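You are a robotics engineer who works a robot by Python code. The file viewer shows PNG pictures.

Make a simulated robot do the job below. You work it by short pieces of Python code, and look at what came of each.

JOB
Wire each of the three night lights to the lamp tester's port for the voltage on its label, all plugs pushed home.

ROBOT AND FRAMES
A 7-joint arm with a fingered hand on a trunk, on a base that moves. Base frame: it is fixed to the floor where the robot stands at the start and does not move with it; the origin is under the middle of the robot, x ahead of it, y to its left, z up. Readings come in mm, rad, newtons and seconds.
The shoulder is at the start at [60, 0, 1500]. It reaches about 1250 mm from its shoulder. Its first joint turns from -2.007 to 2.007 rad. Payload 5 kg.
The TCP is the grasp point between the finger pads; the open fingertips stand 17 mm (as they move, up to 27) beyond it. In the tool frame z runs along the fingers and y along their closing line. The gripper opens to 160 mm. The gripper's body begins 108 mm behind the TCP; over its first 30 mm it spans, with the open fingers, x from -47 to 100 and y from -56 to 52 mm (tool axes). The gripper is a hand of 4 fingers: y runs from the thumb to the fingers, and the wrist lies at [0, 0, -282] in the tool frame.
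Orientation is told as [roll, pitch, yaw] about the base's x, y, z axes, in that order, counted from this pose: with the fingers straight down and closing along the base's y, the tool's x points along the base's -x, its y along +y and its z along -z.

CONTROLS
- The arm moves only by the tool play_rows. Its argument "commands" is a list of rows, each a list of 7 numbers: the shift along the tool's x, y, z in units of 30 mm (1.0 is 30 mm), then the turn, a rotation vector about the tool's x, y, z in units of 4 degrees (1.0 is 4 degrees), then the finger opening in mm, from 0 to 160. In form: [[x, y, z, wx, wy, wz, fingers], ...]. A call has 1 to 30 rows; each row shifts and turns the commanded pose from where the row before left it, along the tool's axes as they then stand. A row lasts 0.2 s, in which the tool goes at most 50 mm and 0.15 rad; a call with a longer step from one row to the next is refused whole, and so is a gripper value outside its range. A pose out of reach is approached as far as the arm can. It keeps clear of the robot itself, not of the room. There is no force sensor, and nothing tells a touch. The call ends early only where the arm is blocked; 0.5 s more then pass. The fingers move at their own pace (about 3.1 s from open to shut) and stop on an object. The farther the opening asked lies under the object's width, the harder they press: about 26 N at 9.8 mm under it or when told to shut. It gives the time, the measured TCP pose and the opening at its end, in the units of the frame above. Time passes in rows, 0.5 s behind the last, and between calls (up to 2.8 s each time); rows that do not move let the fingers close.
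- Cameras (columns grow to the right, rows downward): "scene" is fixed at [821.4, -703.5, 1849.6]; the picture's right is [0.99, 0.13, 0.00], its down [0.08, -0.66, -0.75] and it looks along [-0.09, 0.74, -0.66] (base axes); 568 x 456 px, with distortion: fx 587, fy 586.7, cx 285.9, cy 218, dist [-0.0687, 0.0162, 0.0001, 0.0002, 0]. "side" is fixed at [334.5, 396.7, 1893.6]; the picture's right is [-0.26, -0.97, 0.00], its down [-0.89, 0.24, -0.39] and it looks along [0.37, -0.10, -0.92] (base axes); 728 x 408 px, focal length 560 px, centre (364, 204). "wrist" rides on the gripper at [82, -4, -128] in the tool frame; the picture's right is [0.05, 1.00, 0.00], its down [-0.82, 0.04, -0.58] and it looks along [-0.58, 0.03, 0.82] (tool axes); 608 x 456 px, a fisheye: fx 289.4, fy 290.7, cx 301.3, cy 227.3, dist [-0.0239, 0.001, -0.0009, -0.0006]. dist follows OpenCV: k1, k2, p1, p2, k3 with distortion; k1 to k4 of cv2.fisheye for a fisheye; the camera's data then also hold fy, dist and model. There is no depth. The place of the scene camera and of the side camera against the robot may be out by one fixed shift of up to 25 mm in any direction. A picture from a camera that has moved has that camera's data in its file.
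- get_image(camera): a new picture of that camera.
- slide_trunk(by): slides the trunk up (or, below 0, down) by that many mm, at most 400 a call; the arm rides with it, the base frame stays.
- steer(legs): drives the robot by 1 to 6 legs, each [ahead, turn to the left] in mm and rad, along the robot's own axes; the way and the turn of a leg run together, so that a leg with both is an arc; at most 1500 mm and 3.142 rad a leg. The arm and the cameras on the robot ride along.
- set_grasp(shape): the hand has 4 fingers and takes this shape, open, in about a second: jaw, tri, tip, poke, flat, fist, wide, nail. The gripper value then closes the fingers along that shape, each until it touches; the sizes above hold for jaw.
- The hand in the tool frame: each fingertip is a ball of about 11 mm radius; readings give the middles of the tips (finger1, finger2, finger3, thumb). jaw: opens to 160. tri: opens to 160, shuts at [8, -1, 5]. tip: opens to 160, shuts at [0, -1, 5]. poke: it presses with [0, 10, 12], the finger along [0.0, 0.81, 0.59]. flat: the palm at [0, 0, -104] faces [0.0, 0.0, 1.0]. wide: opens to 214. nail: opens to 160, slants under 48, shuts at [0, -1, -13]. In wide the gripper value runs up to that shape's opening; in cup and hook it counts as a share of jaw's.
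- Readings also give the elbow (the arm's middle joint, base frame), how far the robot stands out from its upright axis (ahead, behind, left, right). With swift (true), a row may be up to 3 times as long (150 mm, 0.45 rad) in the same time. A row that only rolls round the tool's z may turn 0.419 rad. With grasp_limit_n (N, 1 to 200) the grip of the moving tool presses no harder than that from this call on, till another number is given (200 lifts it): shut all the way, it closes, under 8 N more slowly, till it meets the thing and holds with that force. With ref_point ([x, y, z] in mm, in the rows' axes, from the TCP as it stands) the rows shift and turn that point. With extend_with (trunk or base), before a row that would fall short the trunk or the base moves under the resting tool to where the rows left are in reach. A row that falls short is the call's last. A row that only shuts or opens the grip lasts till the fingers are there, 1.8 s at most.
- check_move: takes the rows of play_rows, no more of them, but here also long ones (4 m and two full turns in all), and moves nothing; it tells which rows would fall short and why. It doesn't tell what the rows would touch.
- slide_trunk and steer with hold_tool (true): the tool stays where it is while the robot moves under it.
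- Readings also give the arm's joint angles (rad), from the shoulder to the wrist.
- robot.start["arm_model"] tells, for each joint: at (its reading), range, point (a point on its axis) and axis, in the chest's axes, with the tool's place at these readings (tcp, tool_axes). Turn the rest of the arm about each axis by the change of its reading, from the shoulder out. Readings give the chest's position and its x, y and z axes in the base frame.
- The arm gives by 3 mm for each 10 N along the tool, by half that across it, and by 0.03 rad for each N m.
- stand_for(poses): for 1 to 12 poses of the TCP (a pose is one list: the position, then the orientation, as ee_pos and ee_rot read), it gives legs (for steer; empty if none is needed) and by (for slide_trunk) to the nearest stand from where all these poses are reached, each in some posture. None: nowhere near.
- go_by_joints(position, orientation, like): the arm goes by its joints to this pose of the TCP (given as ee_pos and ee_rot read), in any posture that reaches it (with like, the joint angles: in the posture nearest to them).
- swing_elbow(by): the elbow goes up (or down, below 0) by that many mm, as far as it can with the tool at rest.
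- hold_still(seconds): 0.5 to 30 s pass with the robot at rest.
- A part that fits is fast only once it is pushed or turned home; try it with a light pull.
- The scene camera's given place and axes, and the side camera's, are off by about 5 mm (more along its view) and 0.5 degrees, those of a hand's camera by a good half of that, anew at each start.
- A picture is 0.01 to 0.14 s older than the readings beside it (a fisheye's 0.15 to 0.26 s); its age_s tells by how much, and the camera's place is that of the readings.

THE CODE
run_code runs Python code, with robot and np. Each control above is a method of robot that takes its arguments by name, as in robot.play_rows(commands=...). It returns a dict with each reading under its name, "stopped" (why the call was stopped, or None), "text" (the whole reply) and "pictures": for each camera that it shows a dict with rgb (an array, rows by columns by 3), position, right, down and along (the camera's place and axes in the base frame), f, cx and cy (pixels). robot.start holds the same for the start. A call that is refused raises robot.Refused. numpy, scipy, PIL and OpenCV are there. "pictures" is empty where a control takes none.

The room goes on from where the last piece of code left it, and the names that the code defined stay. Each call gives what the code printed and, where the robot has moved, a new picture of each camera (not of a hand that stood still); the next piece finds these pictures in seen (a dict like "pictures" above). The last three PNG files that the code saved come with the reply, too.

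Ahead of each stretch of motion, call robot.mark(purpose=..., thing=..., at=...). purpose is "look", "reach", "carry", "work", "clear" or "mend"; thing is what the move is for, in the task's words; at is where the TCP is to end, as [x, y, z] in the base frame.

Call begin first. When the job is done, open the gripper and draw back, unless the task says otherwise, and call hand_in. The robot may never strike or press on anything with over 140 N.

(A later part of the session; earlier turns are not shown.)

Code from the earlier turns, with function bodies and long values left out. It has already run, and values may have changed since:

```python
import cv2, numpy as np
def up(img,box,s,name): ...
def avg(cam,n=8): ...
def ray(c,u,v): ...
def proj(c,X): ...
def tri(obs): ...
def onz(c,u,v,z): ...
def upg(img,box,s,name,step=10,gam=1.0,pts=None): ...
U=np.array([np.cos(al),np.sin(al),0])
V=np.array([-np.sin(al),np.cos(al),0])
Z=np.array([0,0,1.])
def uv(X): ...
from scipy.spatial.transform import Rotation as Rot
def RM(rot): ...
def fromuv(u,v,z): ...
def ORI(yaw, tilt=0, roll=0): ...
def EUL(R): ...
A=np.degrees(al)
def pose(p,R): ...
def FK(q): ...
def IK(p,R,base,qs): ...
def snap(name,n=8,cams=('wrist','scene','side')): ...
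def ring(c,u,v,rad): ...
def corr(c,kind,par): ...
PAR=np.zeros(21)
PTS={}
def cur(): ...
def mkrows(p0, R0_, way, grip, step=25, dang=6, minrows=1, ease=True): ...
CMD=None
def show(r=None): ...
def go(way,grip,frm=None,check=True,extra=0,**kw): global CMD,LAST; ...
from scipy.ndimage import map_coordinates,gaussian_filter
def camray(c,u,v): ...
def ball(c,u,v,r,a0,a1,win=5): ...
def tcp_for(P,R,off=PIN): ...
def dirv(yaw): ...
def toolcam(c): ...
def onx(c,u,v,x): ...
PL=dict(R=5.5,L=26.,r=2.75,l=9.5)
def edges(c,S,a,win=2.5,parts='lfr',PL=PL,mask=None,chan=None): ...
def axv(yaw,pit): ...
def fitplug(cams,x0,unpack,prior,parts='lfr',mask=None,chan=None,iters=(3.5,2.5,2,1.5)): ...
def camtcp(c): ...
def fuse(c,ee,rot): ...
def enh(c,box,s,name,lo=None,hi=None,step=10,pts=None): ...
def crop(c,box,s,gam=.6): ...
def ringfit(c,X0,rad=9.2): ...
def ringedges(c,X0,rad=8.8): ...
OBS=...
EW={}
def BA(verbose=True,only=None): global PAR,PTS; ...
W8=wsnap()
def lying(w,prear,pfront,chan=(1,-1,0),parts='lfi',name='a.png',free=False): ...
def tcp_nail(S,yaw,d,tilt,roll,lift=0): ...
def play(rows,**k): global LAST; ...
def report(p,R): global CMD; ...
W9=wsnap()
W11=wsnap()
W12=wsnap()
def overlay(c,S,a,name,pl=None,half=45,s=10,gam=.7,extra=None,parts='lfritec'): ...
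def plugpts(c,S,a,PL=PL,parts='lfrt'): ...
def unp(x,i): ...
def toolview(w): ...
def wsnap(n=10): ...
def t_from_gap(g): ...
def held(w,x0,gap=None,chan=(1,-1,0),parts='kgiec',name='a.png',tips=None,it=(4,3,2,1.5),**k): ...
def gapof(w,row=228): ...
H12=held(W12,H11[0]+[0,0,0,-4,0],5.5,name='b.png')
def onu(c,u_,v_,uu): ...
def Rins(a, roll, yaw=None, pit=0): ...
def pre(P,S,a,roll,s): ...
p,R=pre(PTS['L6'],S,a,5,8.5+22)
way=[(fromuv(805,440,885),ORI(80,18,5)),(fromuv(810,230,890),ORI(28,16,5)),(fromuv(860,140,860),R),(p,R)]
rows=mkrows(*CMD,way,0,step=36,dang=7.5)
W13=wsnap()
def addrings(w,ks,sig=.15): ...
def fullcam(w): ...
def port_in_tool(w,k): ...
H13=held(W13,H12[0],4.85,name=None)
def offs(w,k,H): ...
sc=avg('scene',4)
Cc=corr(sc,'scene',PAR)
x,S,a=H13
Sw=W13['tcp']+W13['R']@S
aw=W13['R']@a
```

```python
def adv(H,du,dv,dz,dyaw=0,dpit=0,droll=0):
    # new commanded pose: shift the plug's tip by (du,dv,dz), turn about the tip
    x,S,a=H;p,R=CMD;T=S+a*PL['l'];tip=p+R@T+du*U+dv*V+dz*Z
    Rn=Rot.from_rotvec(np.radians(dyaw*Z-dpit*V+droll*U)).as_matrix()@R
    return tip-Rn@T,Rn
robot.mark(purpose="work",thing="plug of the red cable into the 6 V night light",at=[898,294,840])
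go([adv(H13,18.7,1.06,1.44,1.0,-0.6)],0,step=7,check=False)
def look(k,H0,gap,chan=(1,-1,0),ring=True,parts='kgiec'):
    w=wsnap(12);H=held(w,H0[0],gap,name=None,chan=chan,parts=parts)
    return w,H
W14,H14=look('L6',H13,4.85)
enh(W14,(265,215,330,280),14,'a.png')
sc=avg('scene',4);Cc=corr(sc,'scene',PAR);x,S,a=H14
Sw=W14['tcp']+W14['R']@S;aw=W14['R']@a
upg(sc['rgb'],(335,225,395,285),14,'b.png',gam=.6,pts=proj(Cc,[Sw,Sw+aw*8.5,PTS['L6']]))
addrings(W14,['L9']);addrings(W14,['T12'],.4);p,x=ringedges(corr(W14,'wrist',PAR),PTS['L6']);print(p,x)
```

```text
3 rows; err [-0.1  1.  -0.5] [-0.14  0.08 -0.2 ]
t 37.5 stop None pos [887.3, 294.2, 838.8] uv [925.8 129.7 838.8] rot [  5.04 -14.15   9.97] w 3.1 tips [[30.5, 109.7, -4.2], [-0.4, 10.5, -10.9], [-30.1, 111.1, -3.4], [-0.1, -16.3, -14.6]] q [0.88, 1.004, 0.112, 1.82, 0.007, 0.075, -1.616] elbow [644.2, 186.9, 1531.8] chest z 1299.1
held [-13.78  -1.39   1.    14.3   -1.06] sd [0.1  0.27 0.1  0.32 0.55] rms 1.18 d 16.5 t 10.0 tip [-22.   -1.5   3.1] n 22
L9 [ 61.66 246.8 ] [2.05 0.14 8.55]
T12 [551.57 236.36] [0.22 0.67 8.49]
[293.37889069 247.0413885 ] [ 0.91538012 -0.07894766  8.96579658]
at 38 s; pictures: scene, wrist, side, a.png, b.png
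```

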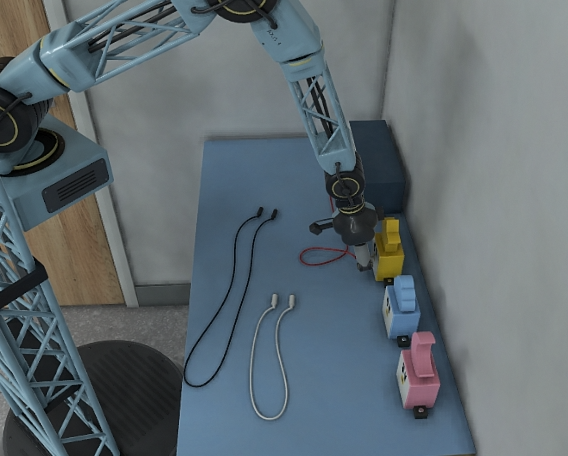

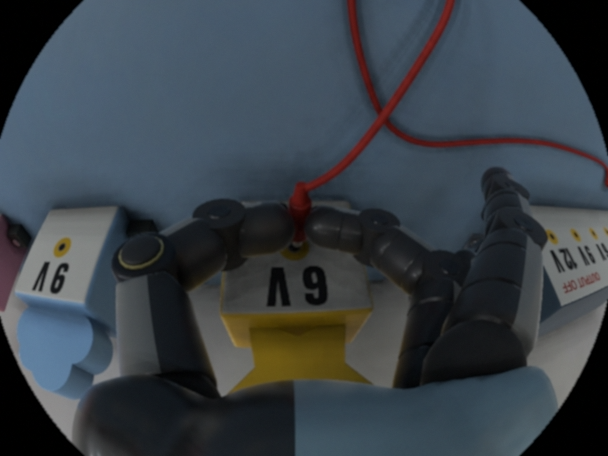

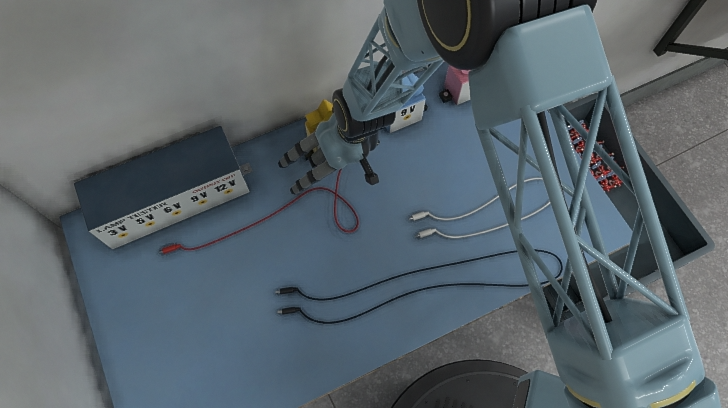

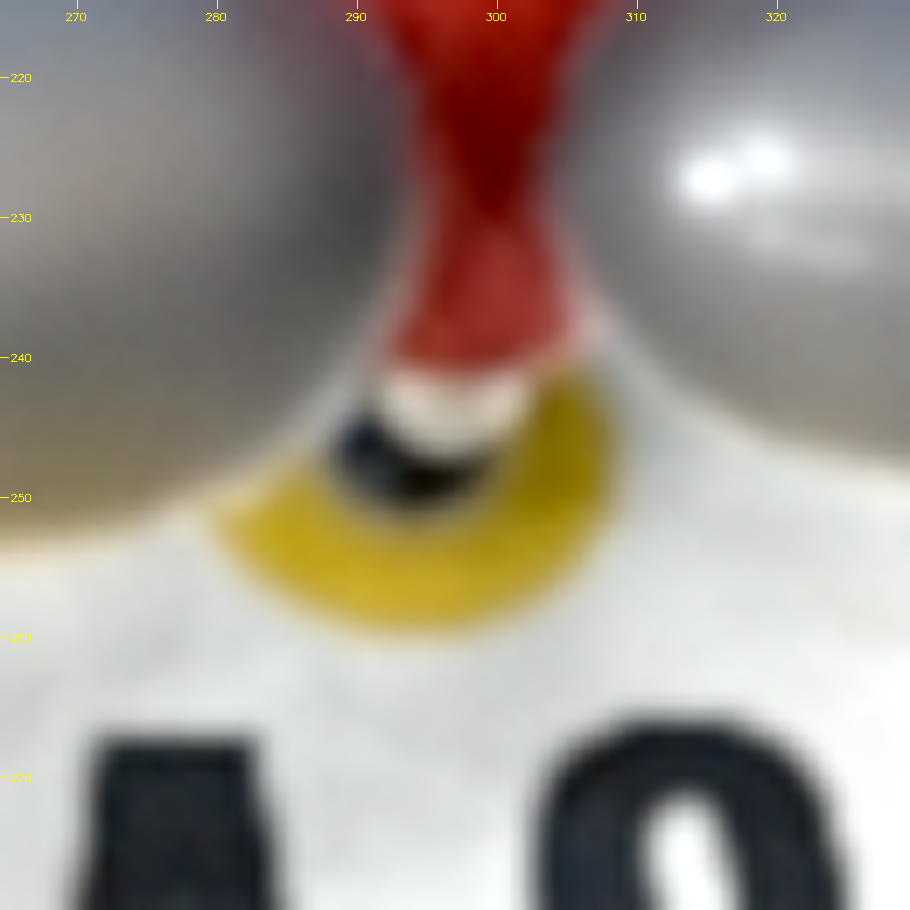

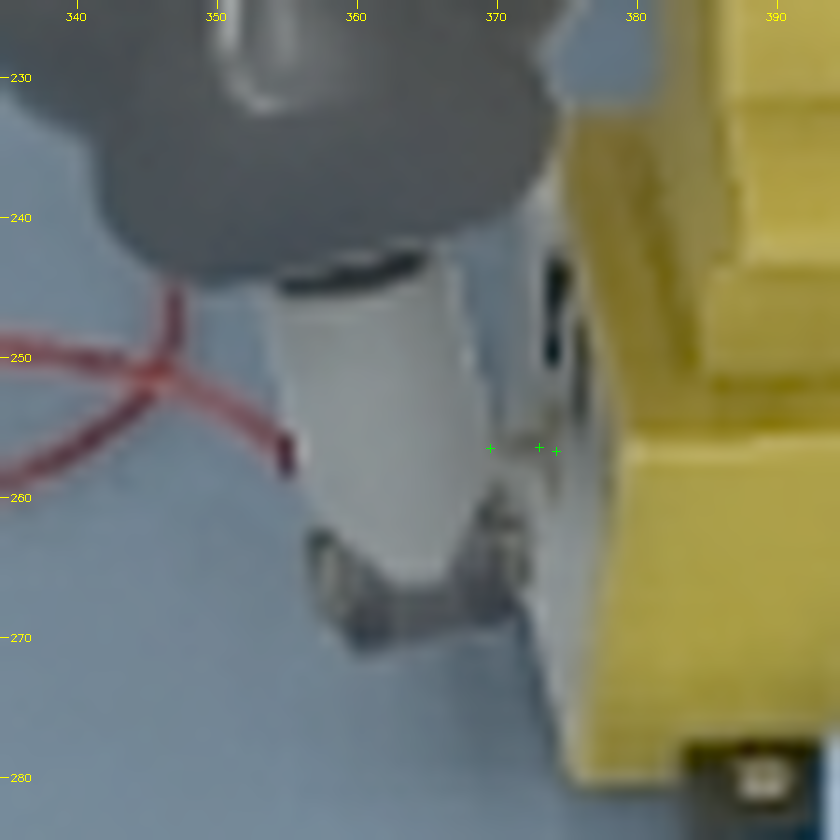

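```python
OBS.append(('L6',W14,'wrist',293.45,247.05,.2))
BA(only=['L6'])
offs(W14,'L6',H14)
x,S,a=H14;t=toolcam(W14);print(proj(t,plugpts(t,S,a,PL,'t')[0]),proj(t,S+a*PL['l']))
print(EW[id(W14)],EW[id(W13)])
```

```text
par [ 0.43  0.01 -2.29 -0.02 -0.11 -0.02] sd [0.36 0.34 0.57 0.07 0.08 0.08] cost 44.6 82
L6 [912.2 295.8 841.8] [950.5 126.7 841.8] [0.8 0.6 0.8]
[]
port - tip (u,v,z): [ 2.96 -1.44  0.97]  plug yaw err -0.2 pitch -0.1
[[297.57531828 245.99990238]
 [295.73480115 246.15958581]
 [293.95184195 245.67301076]] [296.03931587 242.7411657 ]
[-0.44912149 -0.06619657 -0.44043808  0.00203836 -0.0521073  -0.00758553] [-0.0168372  -0.56201738  0.65441502  0.02605968  0.02307464  0.06058355]
at 38 s; pictures: none, as the robot has not moved
```

```python
go([adv(H14,1,-1.8,0.6),adv(H14,6,-1.8,0.6)],0,step=2,check=False,ease=False)
W15,H15=look('L6',H14,4.85)
def portview(w,H,k,box=(265,175,335,280)):
    enh(w,box,9,'a.png')
    sc=avg('scene',4);Cc=corr(sc,'scene',PAR);x,S,a=H
    Sw=w['tcp']+w['R']@S;aw=w['R']@a;m=proj(Cc,PTS[k]).astype(int)
    upg(sc['rgb'],(m[0]-35,m[1]-35,m[0]+25,m[1]+25),14,'b.png',gam=.6,pts=proj(Cc,[Sw,PTS[k]]))
portview(W15,H15,'L6')
p,x=ringedges(corr(W15,'wrist',PAR),PTS['L6']);print(p,x);offs(W15,'L6',H15)
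```

```text
4 rows; err [ 0.6  0.6 -0.9] [ 0.   -0.07 -0.11]
t 38.8 stop None pos [894.2, 293.1, 839.0] uv [932.4 127.3 839. ] rot [  5.16 -14.32  10.03] w 3.1 tips [[30.5, 109.7, -4.2], [-0.4, 10.5, -10.9], [-30.1, 111.1, -3.4], [-0.1, -16.3, -14.6]] q [0.876, 1.009, 0.103, 1.803, 0.094, 0.087, -1.702] elbow [645.8, 193.0, 1530.5] chest z 1301.6
held [-15.36  -6.72   0.63  10.92 -13.74] sd [0.15 0.42 0.17 0.54 0.93] rms 1.63 d 17.8 t 10.0 tip [-23.5  -8.7   2.2] n 18
[296.96773832 239.62134051] [-0.65206892  1.12840542  8.76546739]
port - tip (u,v,z): [-4.9   8.23 -1.24]  plug yaw err -13.1 pitch 2.2
at 39 s; pictures: scene, wrist, side, a.png, b.png
```

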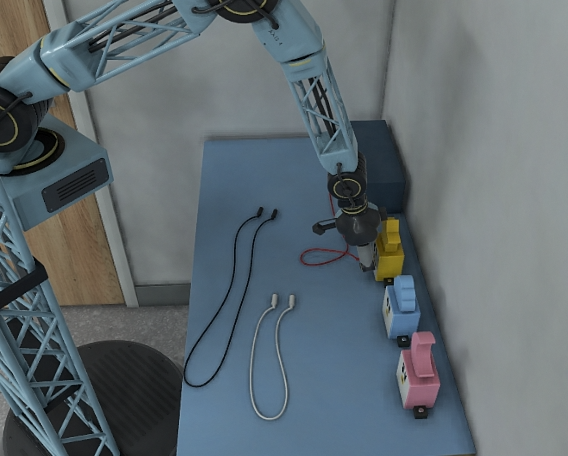

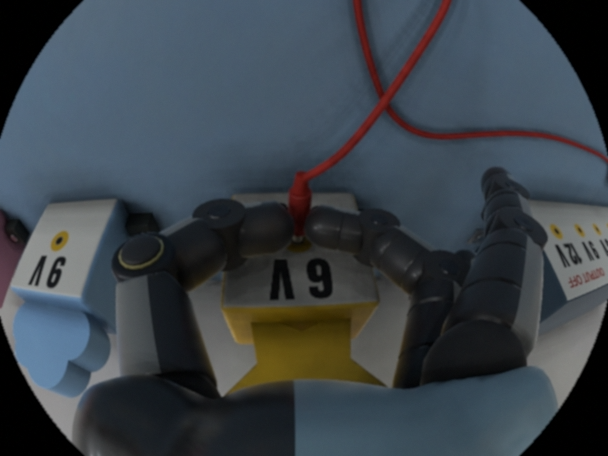

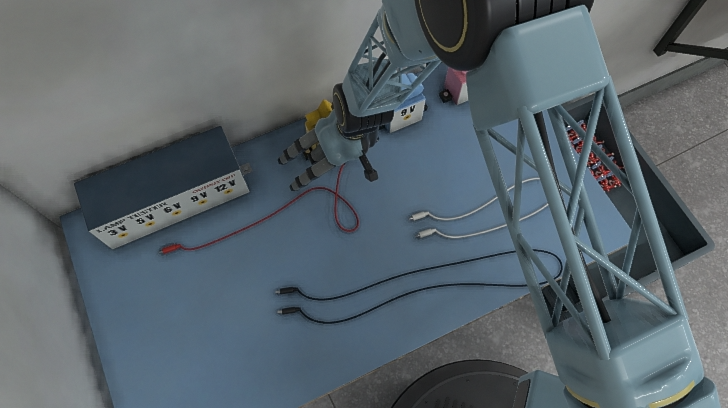

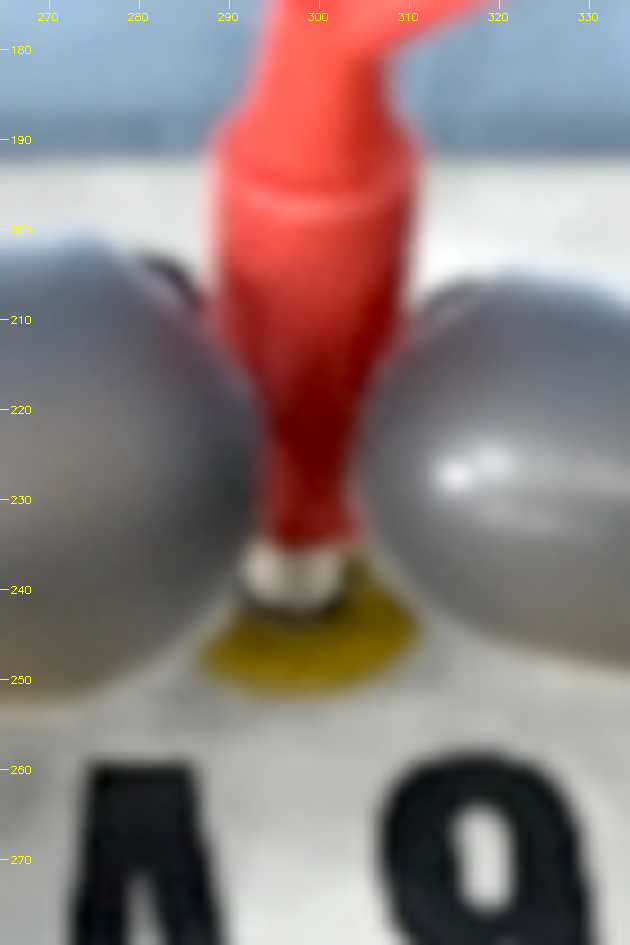

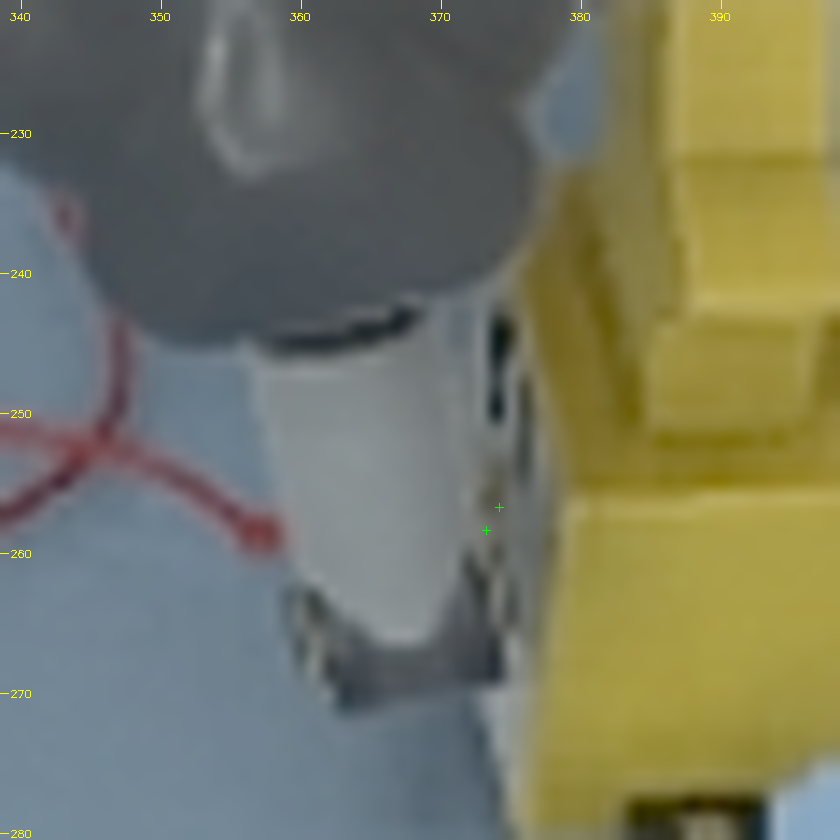

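```python
PL.update(l=9.0)
H15=held(W15,np.r_[-9.5,-1.4,-1.5,10.5,-1],4.85,name='a.png',it=(5,3,2,1.5),parts='kiec');H15=held(W15,H15[0],4.85,name='a.png',parts='kgiec')
OBS.append(('L6',W15,'wrist',296.97,239.62,.3));addrings(W15,['L9']);BA(only=['L6'])
offs(W15,'L6',H15)
```

```text
held [-11.2   -1.82  -2.78  -0.07  -1.53] sd [0.43 1.16 0.49 2.55 2.2 ] rms 0.93 d 10.9 t 10.0 tip [-20.2  -2.1  -2.8] n 15
held [-8.54 -0.5  -0.83 11.7   1.05] sd [0.12 0.36 0.08 0.43 0.71] rms 1.64 d 10.6 t 10.0 tip [-17.4  -0.3   1. ] n 24
L9 [ 58.99 240.42] [-0.7   0.91  8.6 ]
par [ 0.47  0.   -2.43 -0.01 -0.12 -0.03] sd [0.36 0.34 0.55 0.07 0.08 0.07] cost 45.7 84
L6 [912.1 295.6 842. ] [950.4 126.5 842. ] [0.8 0.5 0.8]
[]
port - tip (u,v,z): [ 1.48 -0.72 -0.6 ]  plug yaw err 1.7 pitch 2.8
at 39 s; pictures: a.png
```

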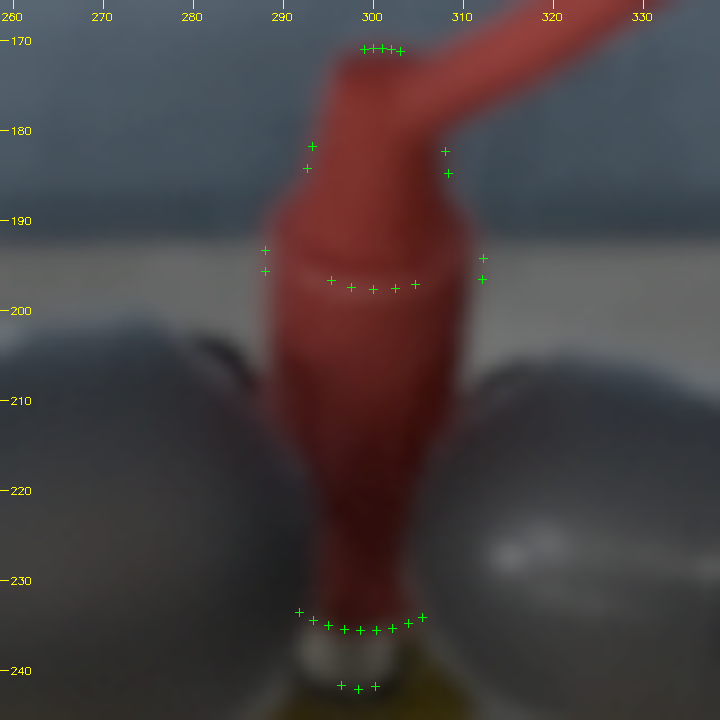

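```python
go([adv(H15,-1.2,0,0.8)],0,check=False,ease=False,minrows=2,extra=2,grasp_limit_n=15)
W16=wsnap(12);enh(W16,(265,160,335,265),9,'a.png')
def prof(w,col,r0,r1,ch=(1,-1,0)):
    f=w['flt'][r0:r1,col-1:col+2].mean(1)@np.array(ch,float);g=np.abs(np.gradient(gaussian_filter(f,.6)));i=g[1:-1].argmax()+1
    return round(r0+i+.5*(g[i-1]-g[i+1])/(g[i-1]-2*g[i]+g[i+1]),2)
for nm,w in [('W11',W11),('W12',W12),('W13',W13),('W14',W14),('W15',W15),('W16',W16)]:
    a_,b_=prof(w,300,160,192),prof(w,298,228,248);print(nm,a_,b_,round(b_-a_,2))
```

```text
4 rows; err [ 1.1 -0.4 -0.5] [ 0.   -0.07 -0.11]
t 40.1 stop None pos [893.5, 291.9, 840.2] uv [931.5 126.3 840.2] rot [  5.16 -14.32  10.03] w 2.2 tips [[29.5, 95.2, 4.7], [-0.4, 10.5, -10.9], [-30.1, 95.8, 3.8], [0.6, -15.7, -13.5]] q [0.876, 1.005, 0.103, 1.806, 0.093, 0.086, -1.7] elbow [645.5, 189.0, 1531.4] chest z 1301.6
W11 188.05 243.75 55.7
W12 182.45 242.23 59.78
W13 181.41 241.75 60.34
W14 181.38 241.48 60.1
W15 170.94 235.7 64.76
W16 170.04 234.22 64.18
at 40 s; pictures: scene, wrist, side, a.png
```

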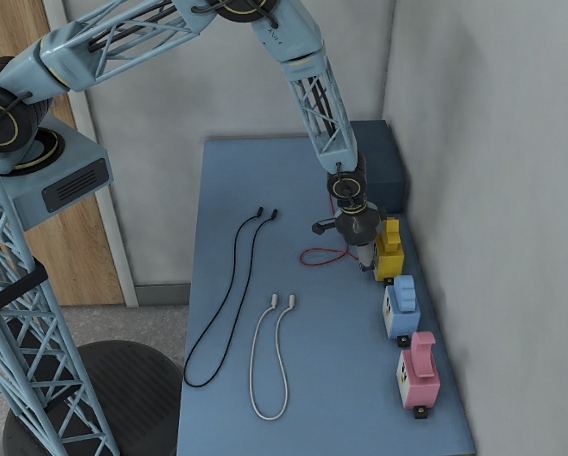

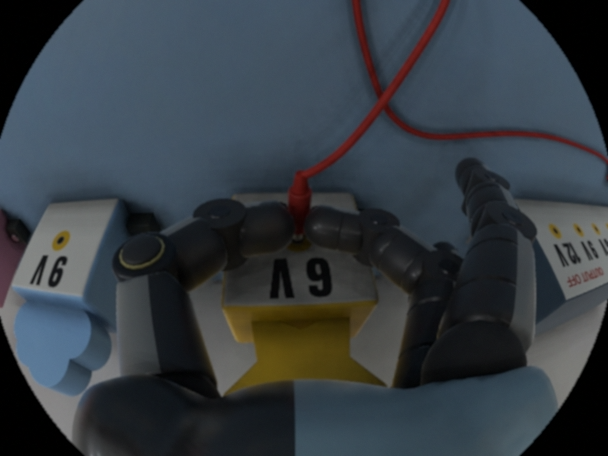

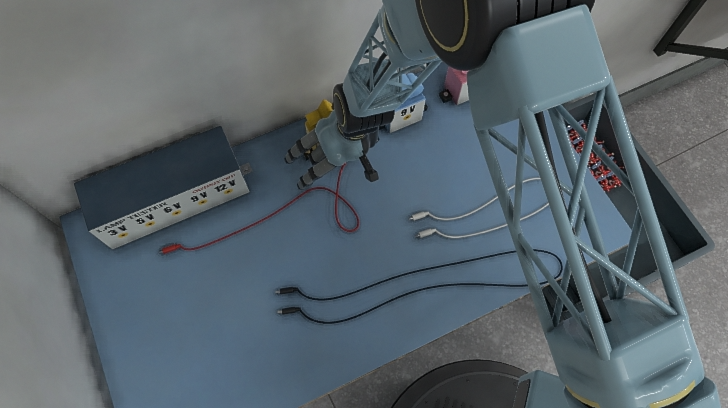

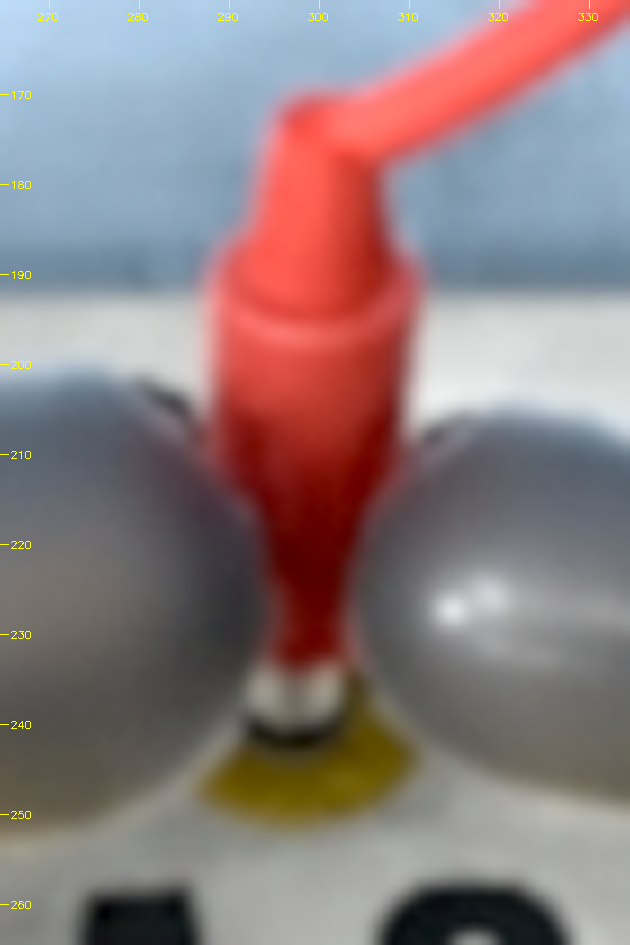

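```python
go([adv(H15,5.0,0,0.3)],0,step=1.5,check=False,ease=False)
def quick(name='a.png',ch=(1,-1,0),box=(265,150,335,265)):
    w=wsnap(12);enh(w,box,8,name);a_,b_=prof(w,300,145,195,ch),prof(w,298,222,250,ch);print('rear',a_,'front',b_,round(b_-a_,2));return w
W17=quick()
sc=avg('scene',4);upg(sc['rgb'],(340,215,400,280),14,'b.png',gam=.6)
```

```text
4 rows; err [-1.5  0.  -0.7] [-0.07  0.04 -0.12]
t 41.4 stop None pos [895.8, 293.2, 840.3] uv [933.9 127.1 840.3] rot [  5.1  -14.21  10.03] w 2.1 tips [[30.2, 93.6, 3.9], [-0.4, 10.5, -10.9], [-29.7, 94.9, 4.3], [0.6, -15.7, -13.5]] q [0.874, 1.007, 0.103, 1.798, 0.093, 0.094, -1.7] elbow [645.5, 189.0, 1531.4] chest z 1301.6
rear 170.41 front 233.82 63.41
at 41 s; pictures: scene, wrist, side, a.png, b.png
```

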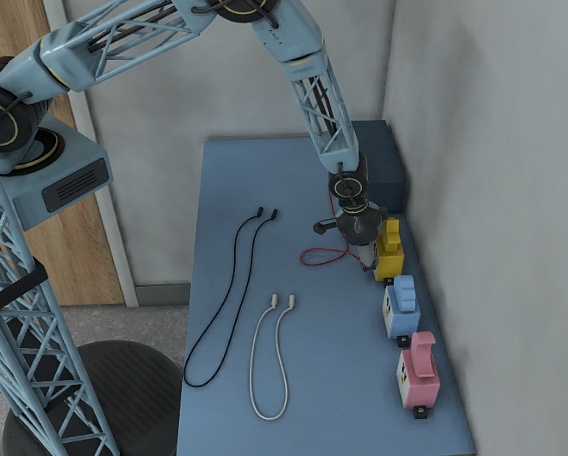

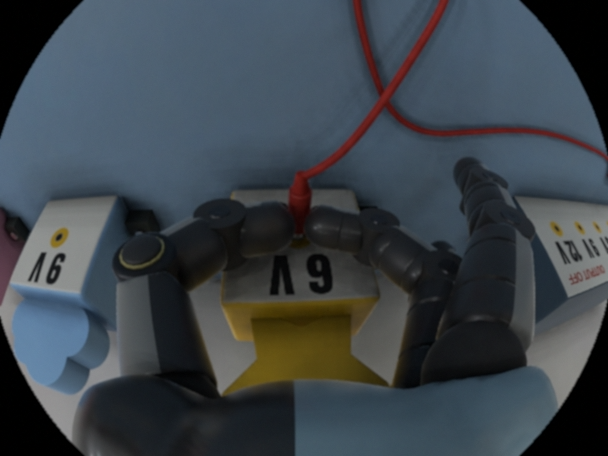

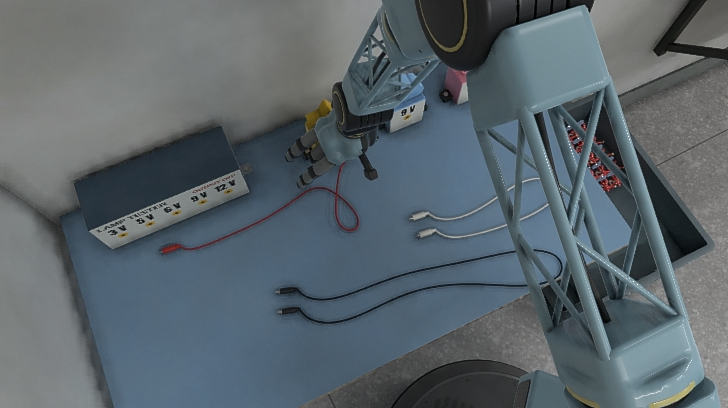

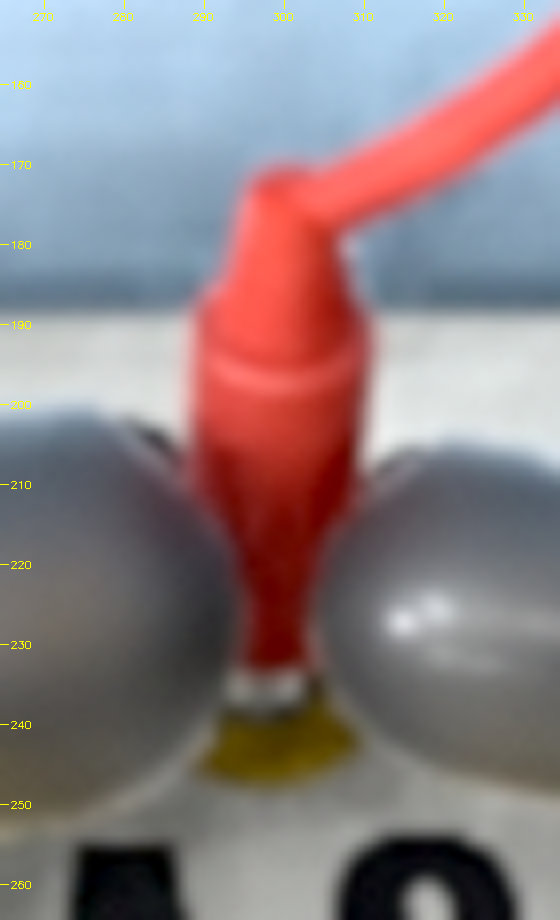

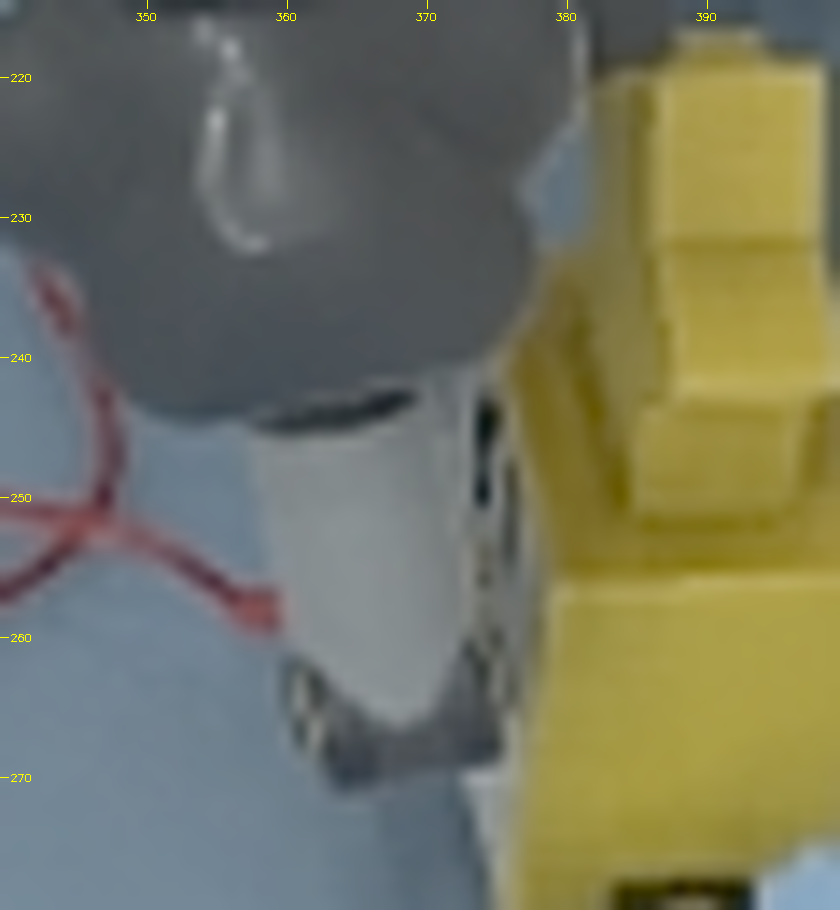

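```python
c=fullcam(W13);enh(W13,(220,300,380,400),6,'a.png')
print('box top edge',uv(onu(c,297,325,950.4)),'bottom',uv(onu(c,297,213,950.4)))
c=corr(W17,'wrist',PAR);zt=onu(c,297,300.5,950.4)[2];print(zt,uv(onu(c,297,188,950.4)))
for p_ in[(253,319),(351,317)]: print(uv(onz(c,*p_,zt)))
Cc=corr(sc,'scene',PAR)
for z in(930,945,960): print(z,uv(onz(Cc,381.2,217,z)),uv(onz(Cc,378,232,z)))
p,R=W17['tcp'],W17['R']
for q in[(-50,0,-104),(-47,0,-108),(-47,0,-125),(0,-15,-13),(-43,45,-100)]: print(q,uv(p+R@np.array(q,float)),proj(Cc,p+R@np.array(q,float)).round(1))
upg(sc['rgb'],(300,170,410,285),8,'b.png',gam=.6)
```

```text
box top edge [950.4 124.3 882.7] bottom [950.4 129.8 796.2]
882.6354220468152 [950.4 128.8 801.7]
[973.3 100.4 882.6]
[976.4 156.7 882.6]
930 [965.  169.8 930. ] [948.8 119.  930. ]
945 [960.5 153.1 945. ] [944.5 103.2 945. ]
960 [955.9 136.4 960. ] [940.2  87.4 960. ]
(-50, 0, -104) [957.4 118.2 952.8] [382.9 224.7]
(-47, 0, -108) [953.5 117.9 955.9] [381.4 223.9]
(-47, 0, -125) [949.3 116.4 972.3] [380.5 218.9]
(0, -15, -13) [931.6 111.4 851.3] [367.7 258.8]
(-43, 45, -100) [950.9 163.4 951. ] [376.6 212.2]
at 41 s; pictures: a.png, b.png
```

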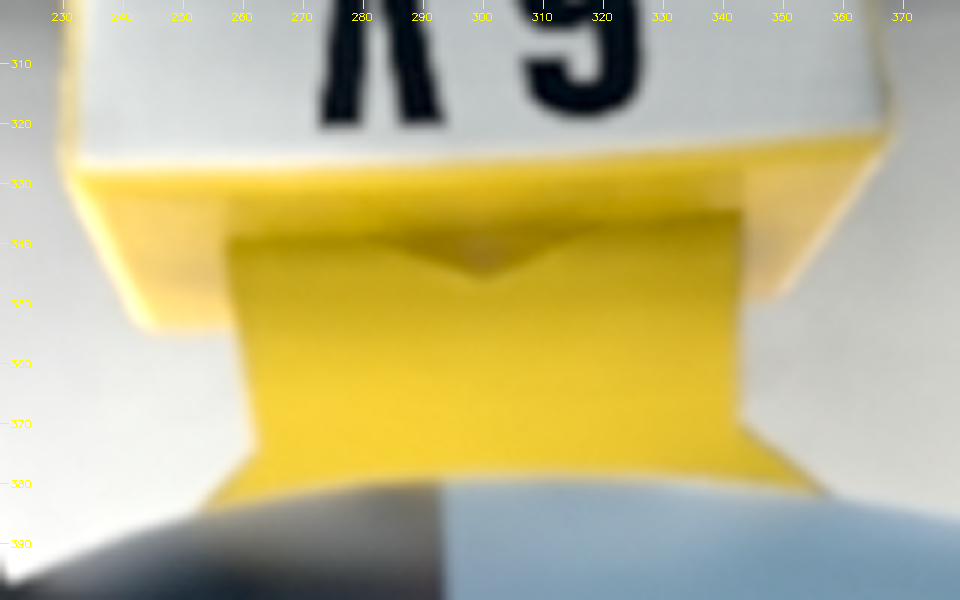

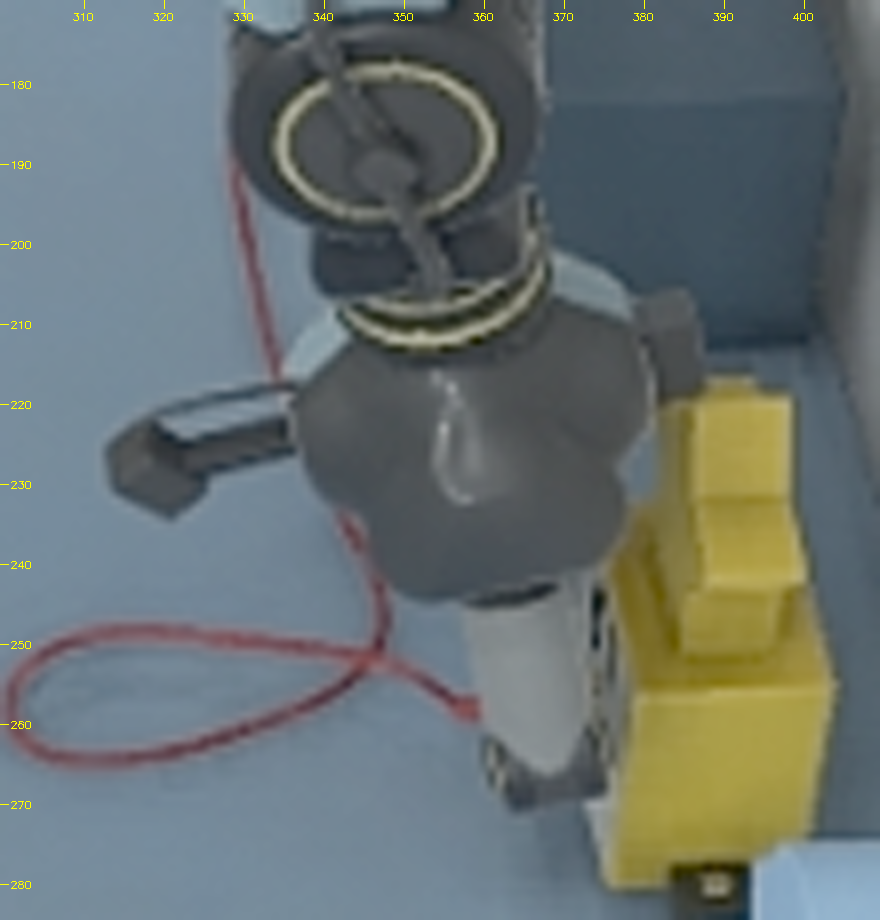

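```python
go([adv(H15,4.5,0,0)],0,step=1.5,check=False,ease=False)
W18=quick()
sc=avg('scene',4);upg(sc['rgb'],(340,215,400,280),14,'b.png',gam=.6)
```

```text
3 rows; err [-2.3 -0.2  0.1] [-0.08  0.09 -0.12]
t 42.6 stop None pos [899.4, 293.8, 841.1] uv [937.6 127.1 841.1] rot [  5.1  -14.15  10.03] w 1.6 tips [[30.2, 93.6, 3.9], [-0.4, 10.5, -10.9], [-29.7, 94.9, 4.3], [0.6, -15.7, -13.5]] q [0.874, 1.011, 0.101, 1.787, 0.091, 0.101, -1.698] elbow [647.4, 192.9, 1530.0] chest z 1301.6
rear 166.38 front 230.79 64.41
at 43 s; pictures: scene, wrist, side, a.png, b.png
```

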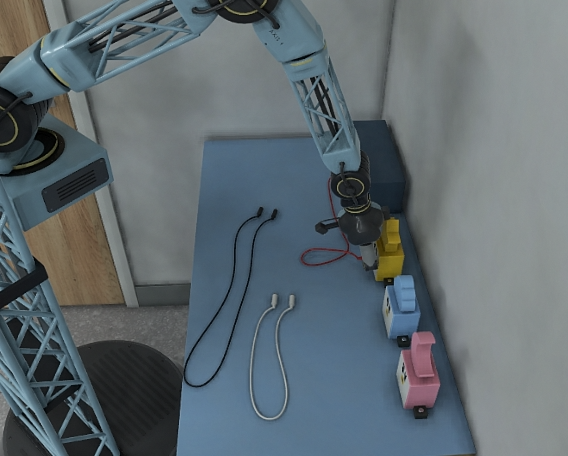

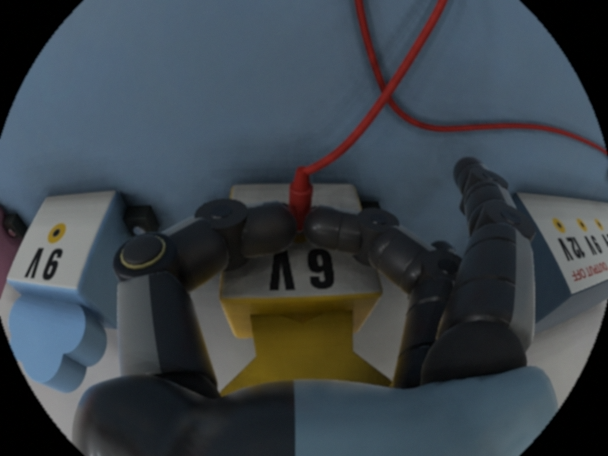

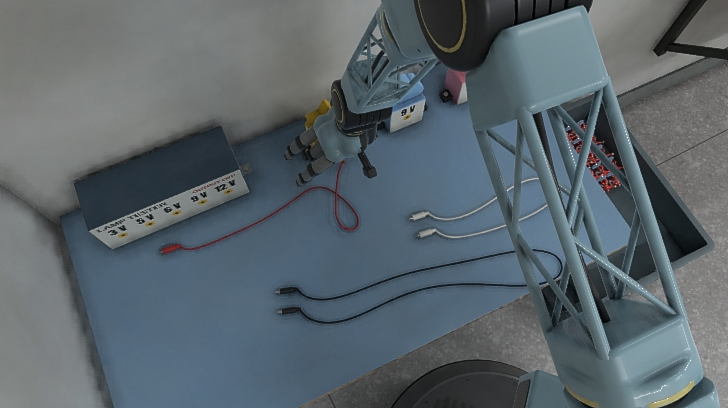

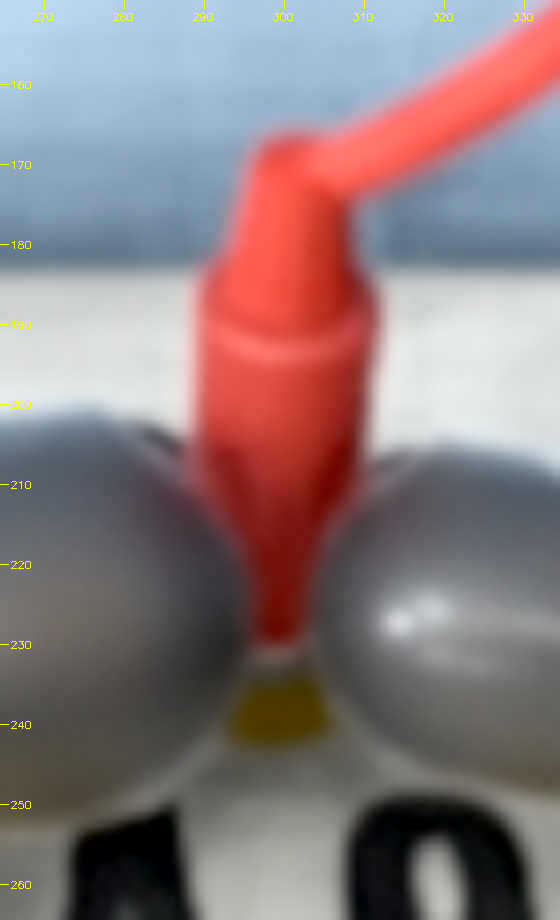

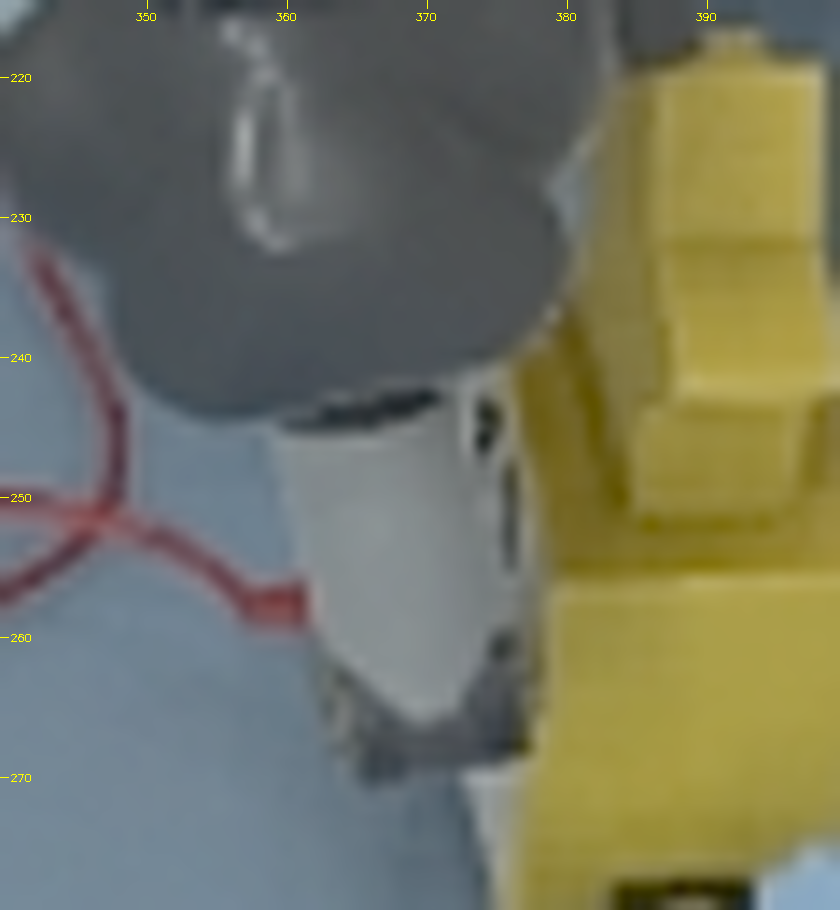

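```python
go([adv(H15,-2.0,0,0)],0,check=False,ease=False,extra=2,grasp_limit_n=2.5)
go([adv(H15,-10.0,0,0)],0,step=2.5,check=False,ease=False)
W19=quick()
sc=avg('scene',4);upg(sc['rgb'],(340,215,400,280),14,'b.png',gam=.6)
```

```text
3 rows; err [0.1 0.3 0.1] [ 0.06 -0.06 -0.04]
t 44.4 stop None pos [899.9, 293.9, 841.1] uv [938.1 127.1 841.1] rot [  5.21 -14.32  10.08] w 1.9 tips [[30.4, 106.9, -2.0], [-0.4, 10.5, -10.9], [-29.7, 107.1, -1.2], [-0.4, -14.7, -13.8]] q [0.874, 1.011, 0.101, 1.789, 0.091, 0.099, -1.698] elbow [647.4, 192.9, 1530.0] chest z 1301.6
5 rows; err [ 0.7  2.2 -0.5] [-0.14  0.08 -0.25]
t 46.0 stop None pos [890.6, 294.0, 840.5] uv [929.  128.9 840.5] rot [  5.04 -14.15   9.91] w 2.2 tips [[29.8, 111.4, -5.0], [-0.4, 10.5, -10.9], [-29.7, 111.7, -6.5], [0.3, -16.3, -14.1]] q [0.874, 1.005, 0.103, 1.812, 0.089, 0.08, -1.696] elbow [644.1, 189.5, 1535.7] chest z 1301.6
rear 180.14 front 241.15 61.01
at 46 s; pictures: scene, wrist, side, a.png, b.png
```

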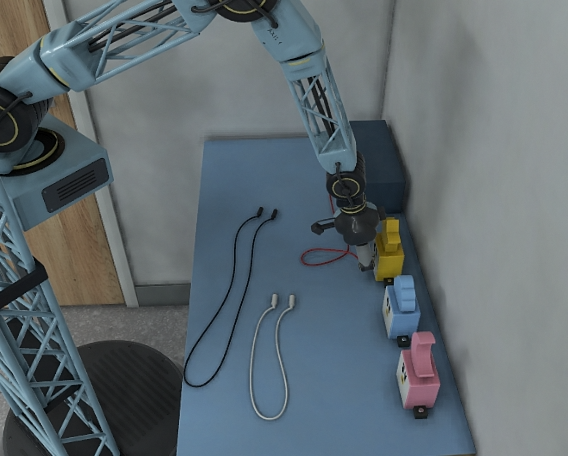

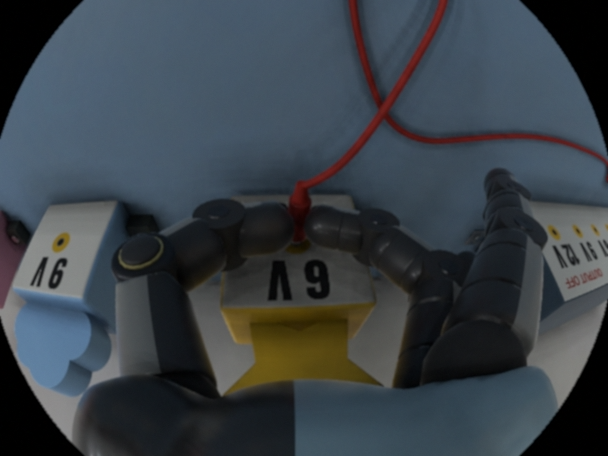

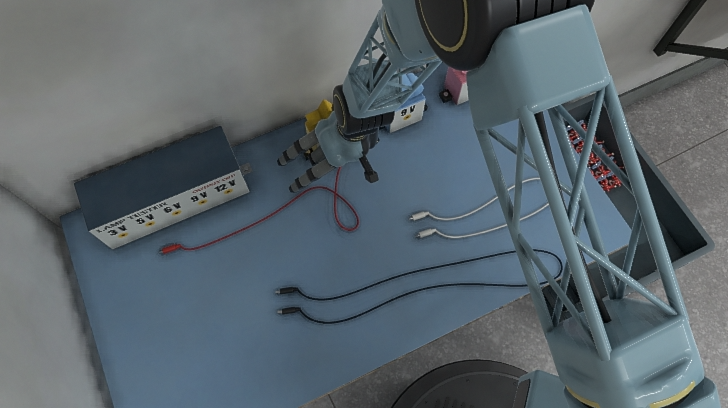

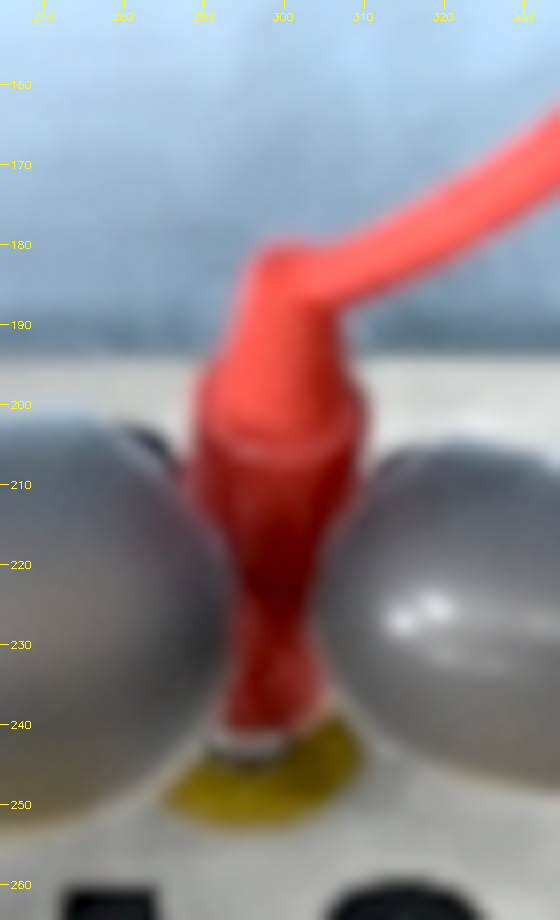

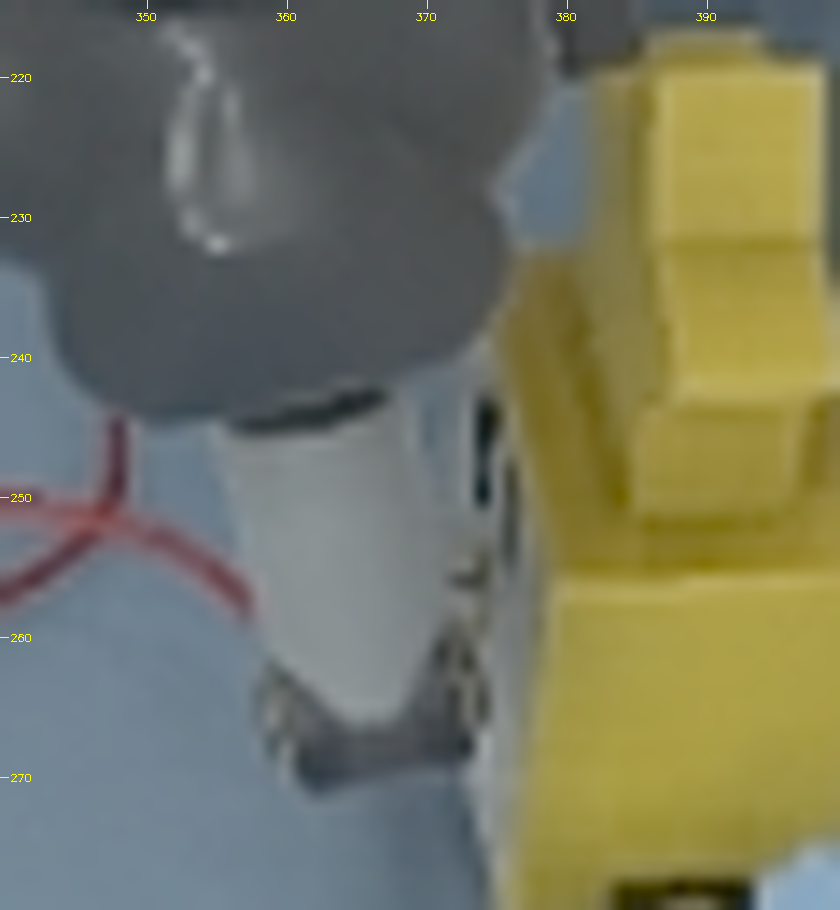

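```python
go([adv(H15,1.0,-0.5,0)],0,check=False,ease=False,extra=3,grasp_limit_n=200)
W20=quick('c.png')
go([adv(H15,8.5,0.3,0)],0,step=1.8,check=False,ease=False)
W21=quick()
sc=avg('scene',4);upg(sc['rgb'],(340,215,400,280),14,'b.png',gam=.6)
```

```text
4 rows; err [-0.7  2.1  0. ] [-0.14  0.08 -0.25]
t 47.1 stop None pos [890.3, 293.6, 841.0] uv [928.6 128.5 841. ] rot [  5.04 -14.15   9.91] w 2.0 tips [[29.7, 96.2, 4.8], [-0.4, 10.5, -10.9], [-30.1, 96.2, 4.7], [0.3, -16.3, -14.1]] q [0.874, 1.004, 0.103, 1.813, 0.089, 0.08, -1.695] elbow [644.1, 189.5, 1535.7] chest z 1301.6
rear 182.1 front 242.04 59.94
5 rows; err [-2.2  1.1 -0.6] [-0.14  0.08 -0.25]
t 48.5 stop None pos [897.1, 294.5, 840.4] uv [935.5 128.2 840.4] rot [  5.04 -14.15   9.91] w 0.7 tips [[29.9, 93.8, 4.1], [-0.4, 10.5, -10.9], [-30.1, 95.0, 5.0], [0.3, -16.3, -14.1]] q [0.873, 1.009, 0.101, 1.794, 0.087, 0.096, -1.691] elbow [648.4, 190.5, 1533.5] chest z 1301.6
rear 172.44 front 235.47 63.03
at 49 s; pictures: scene, wrist, side, c.png, a.png, b.png
```

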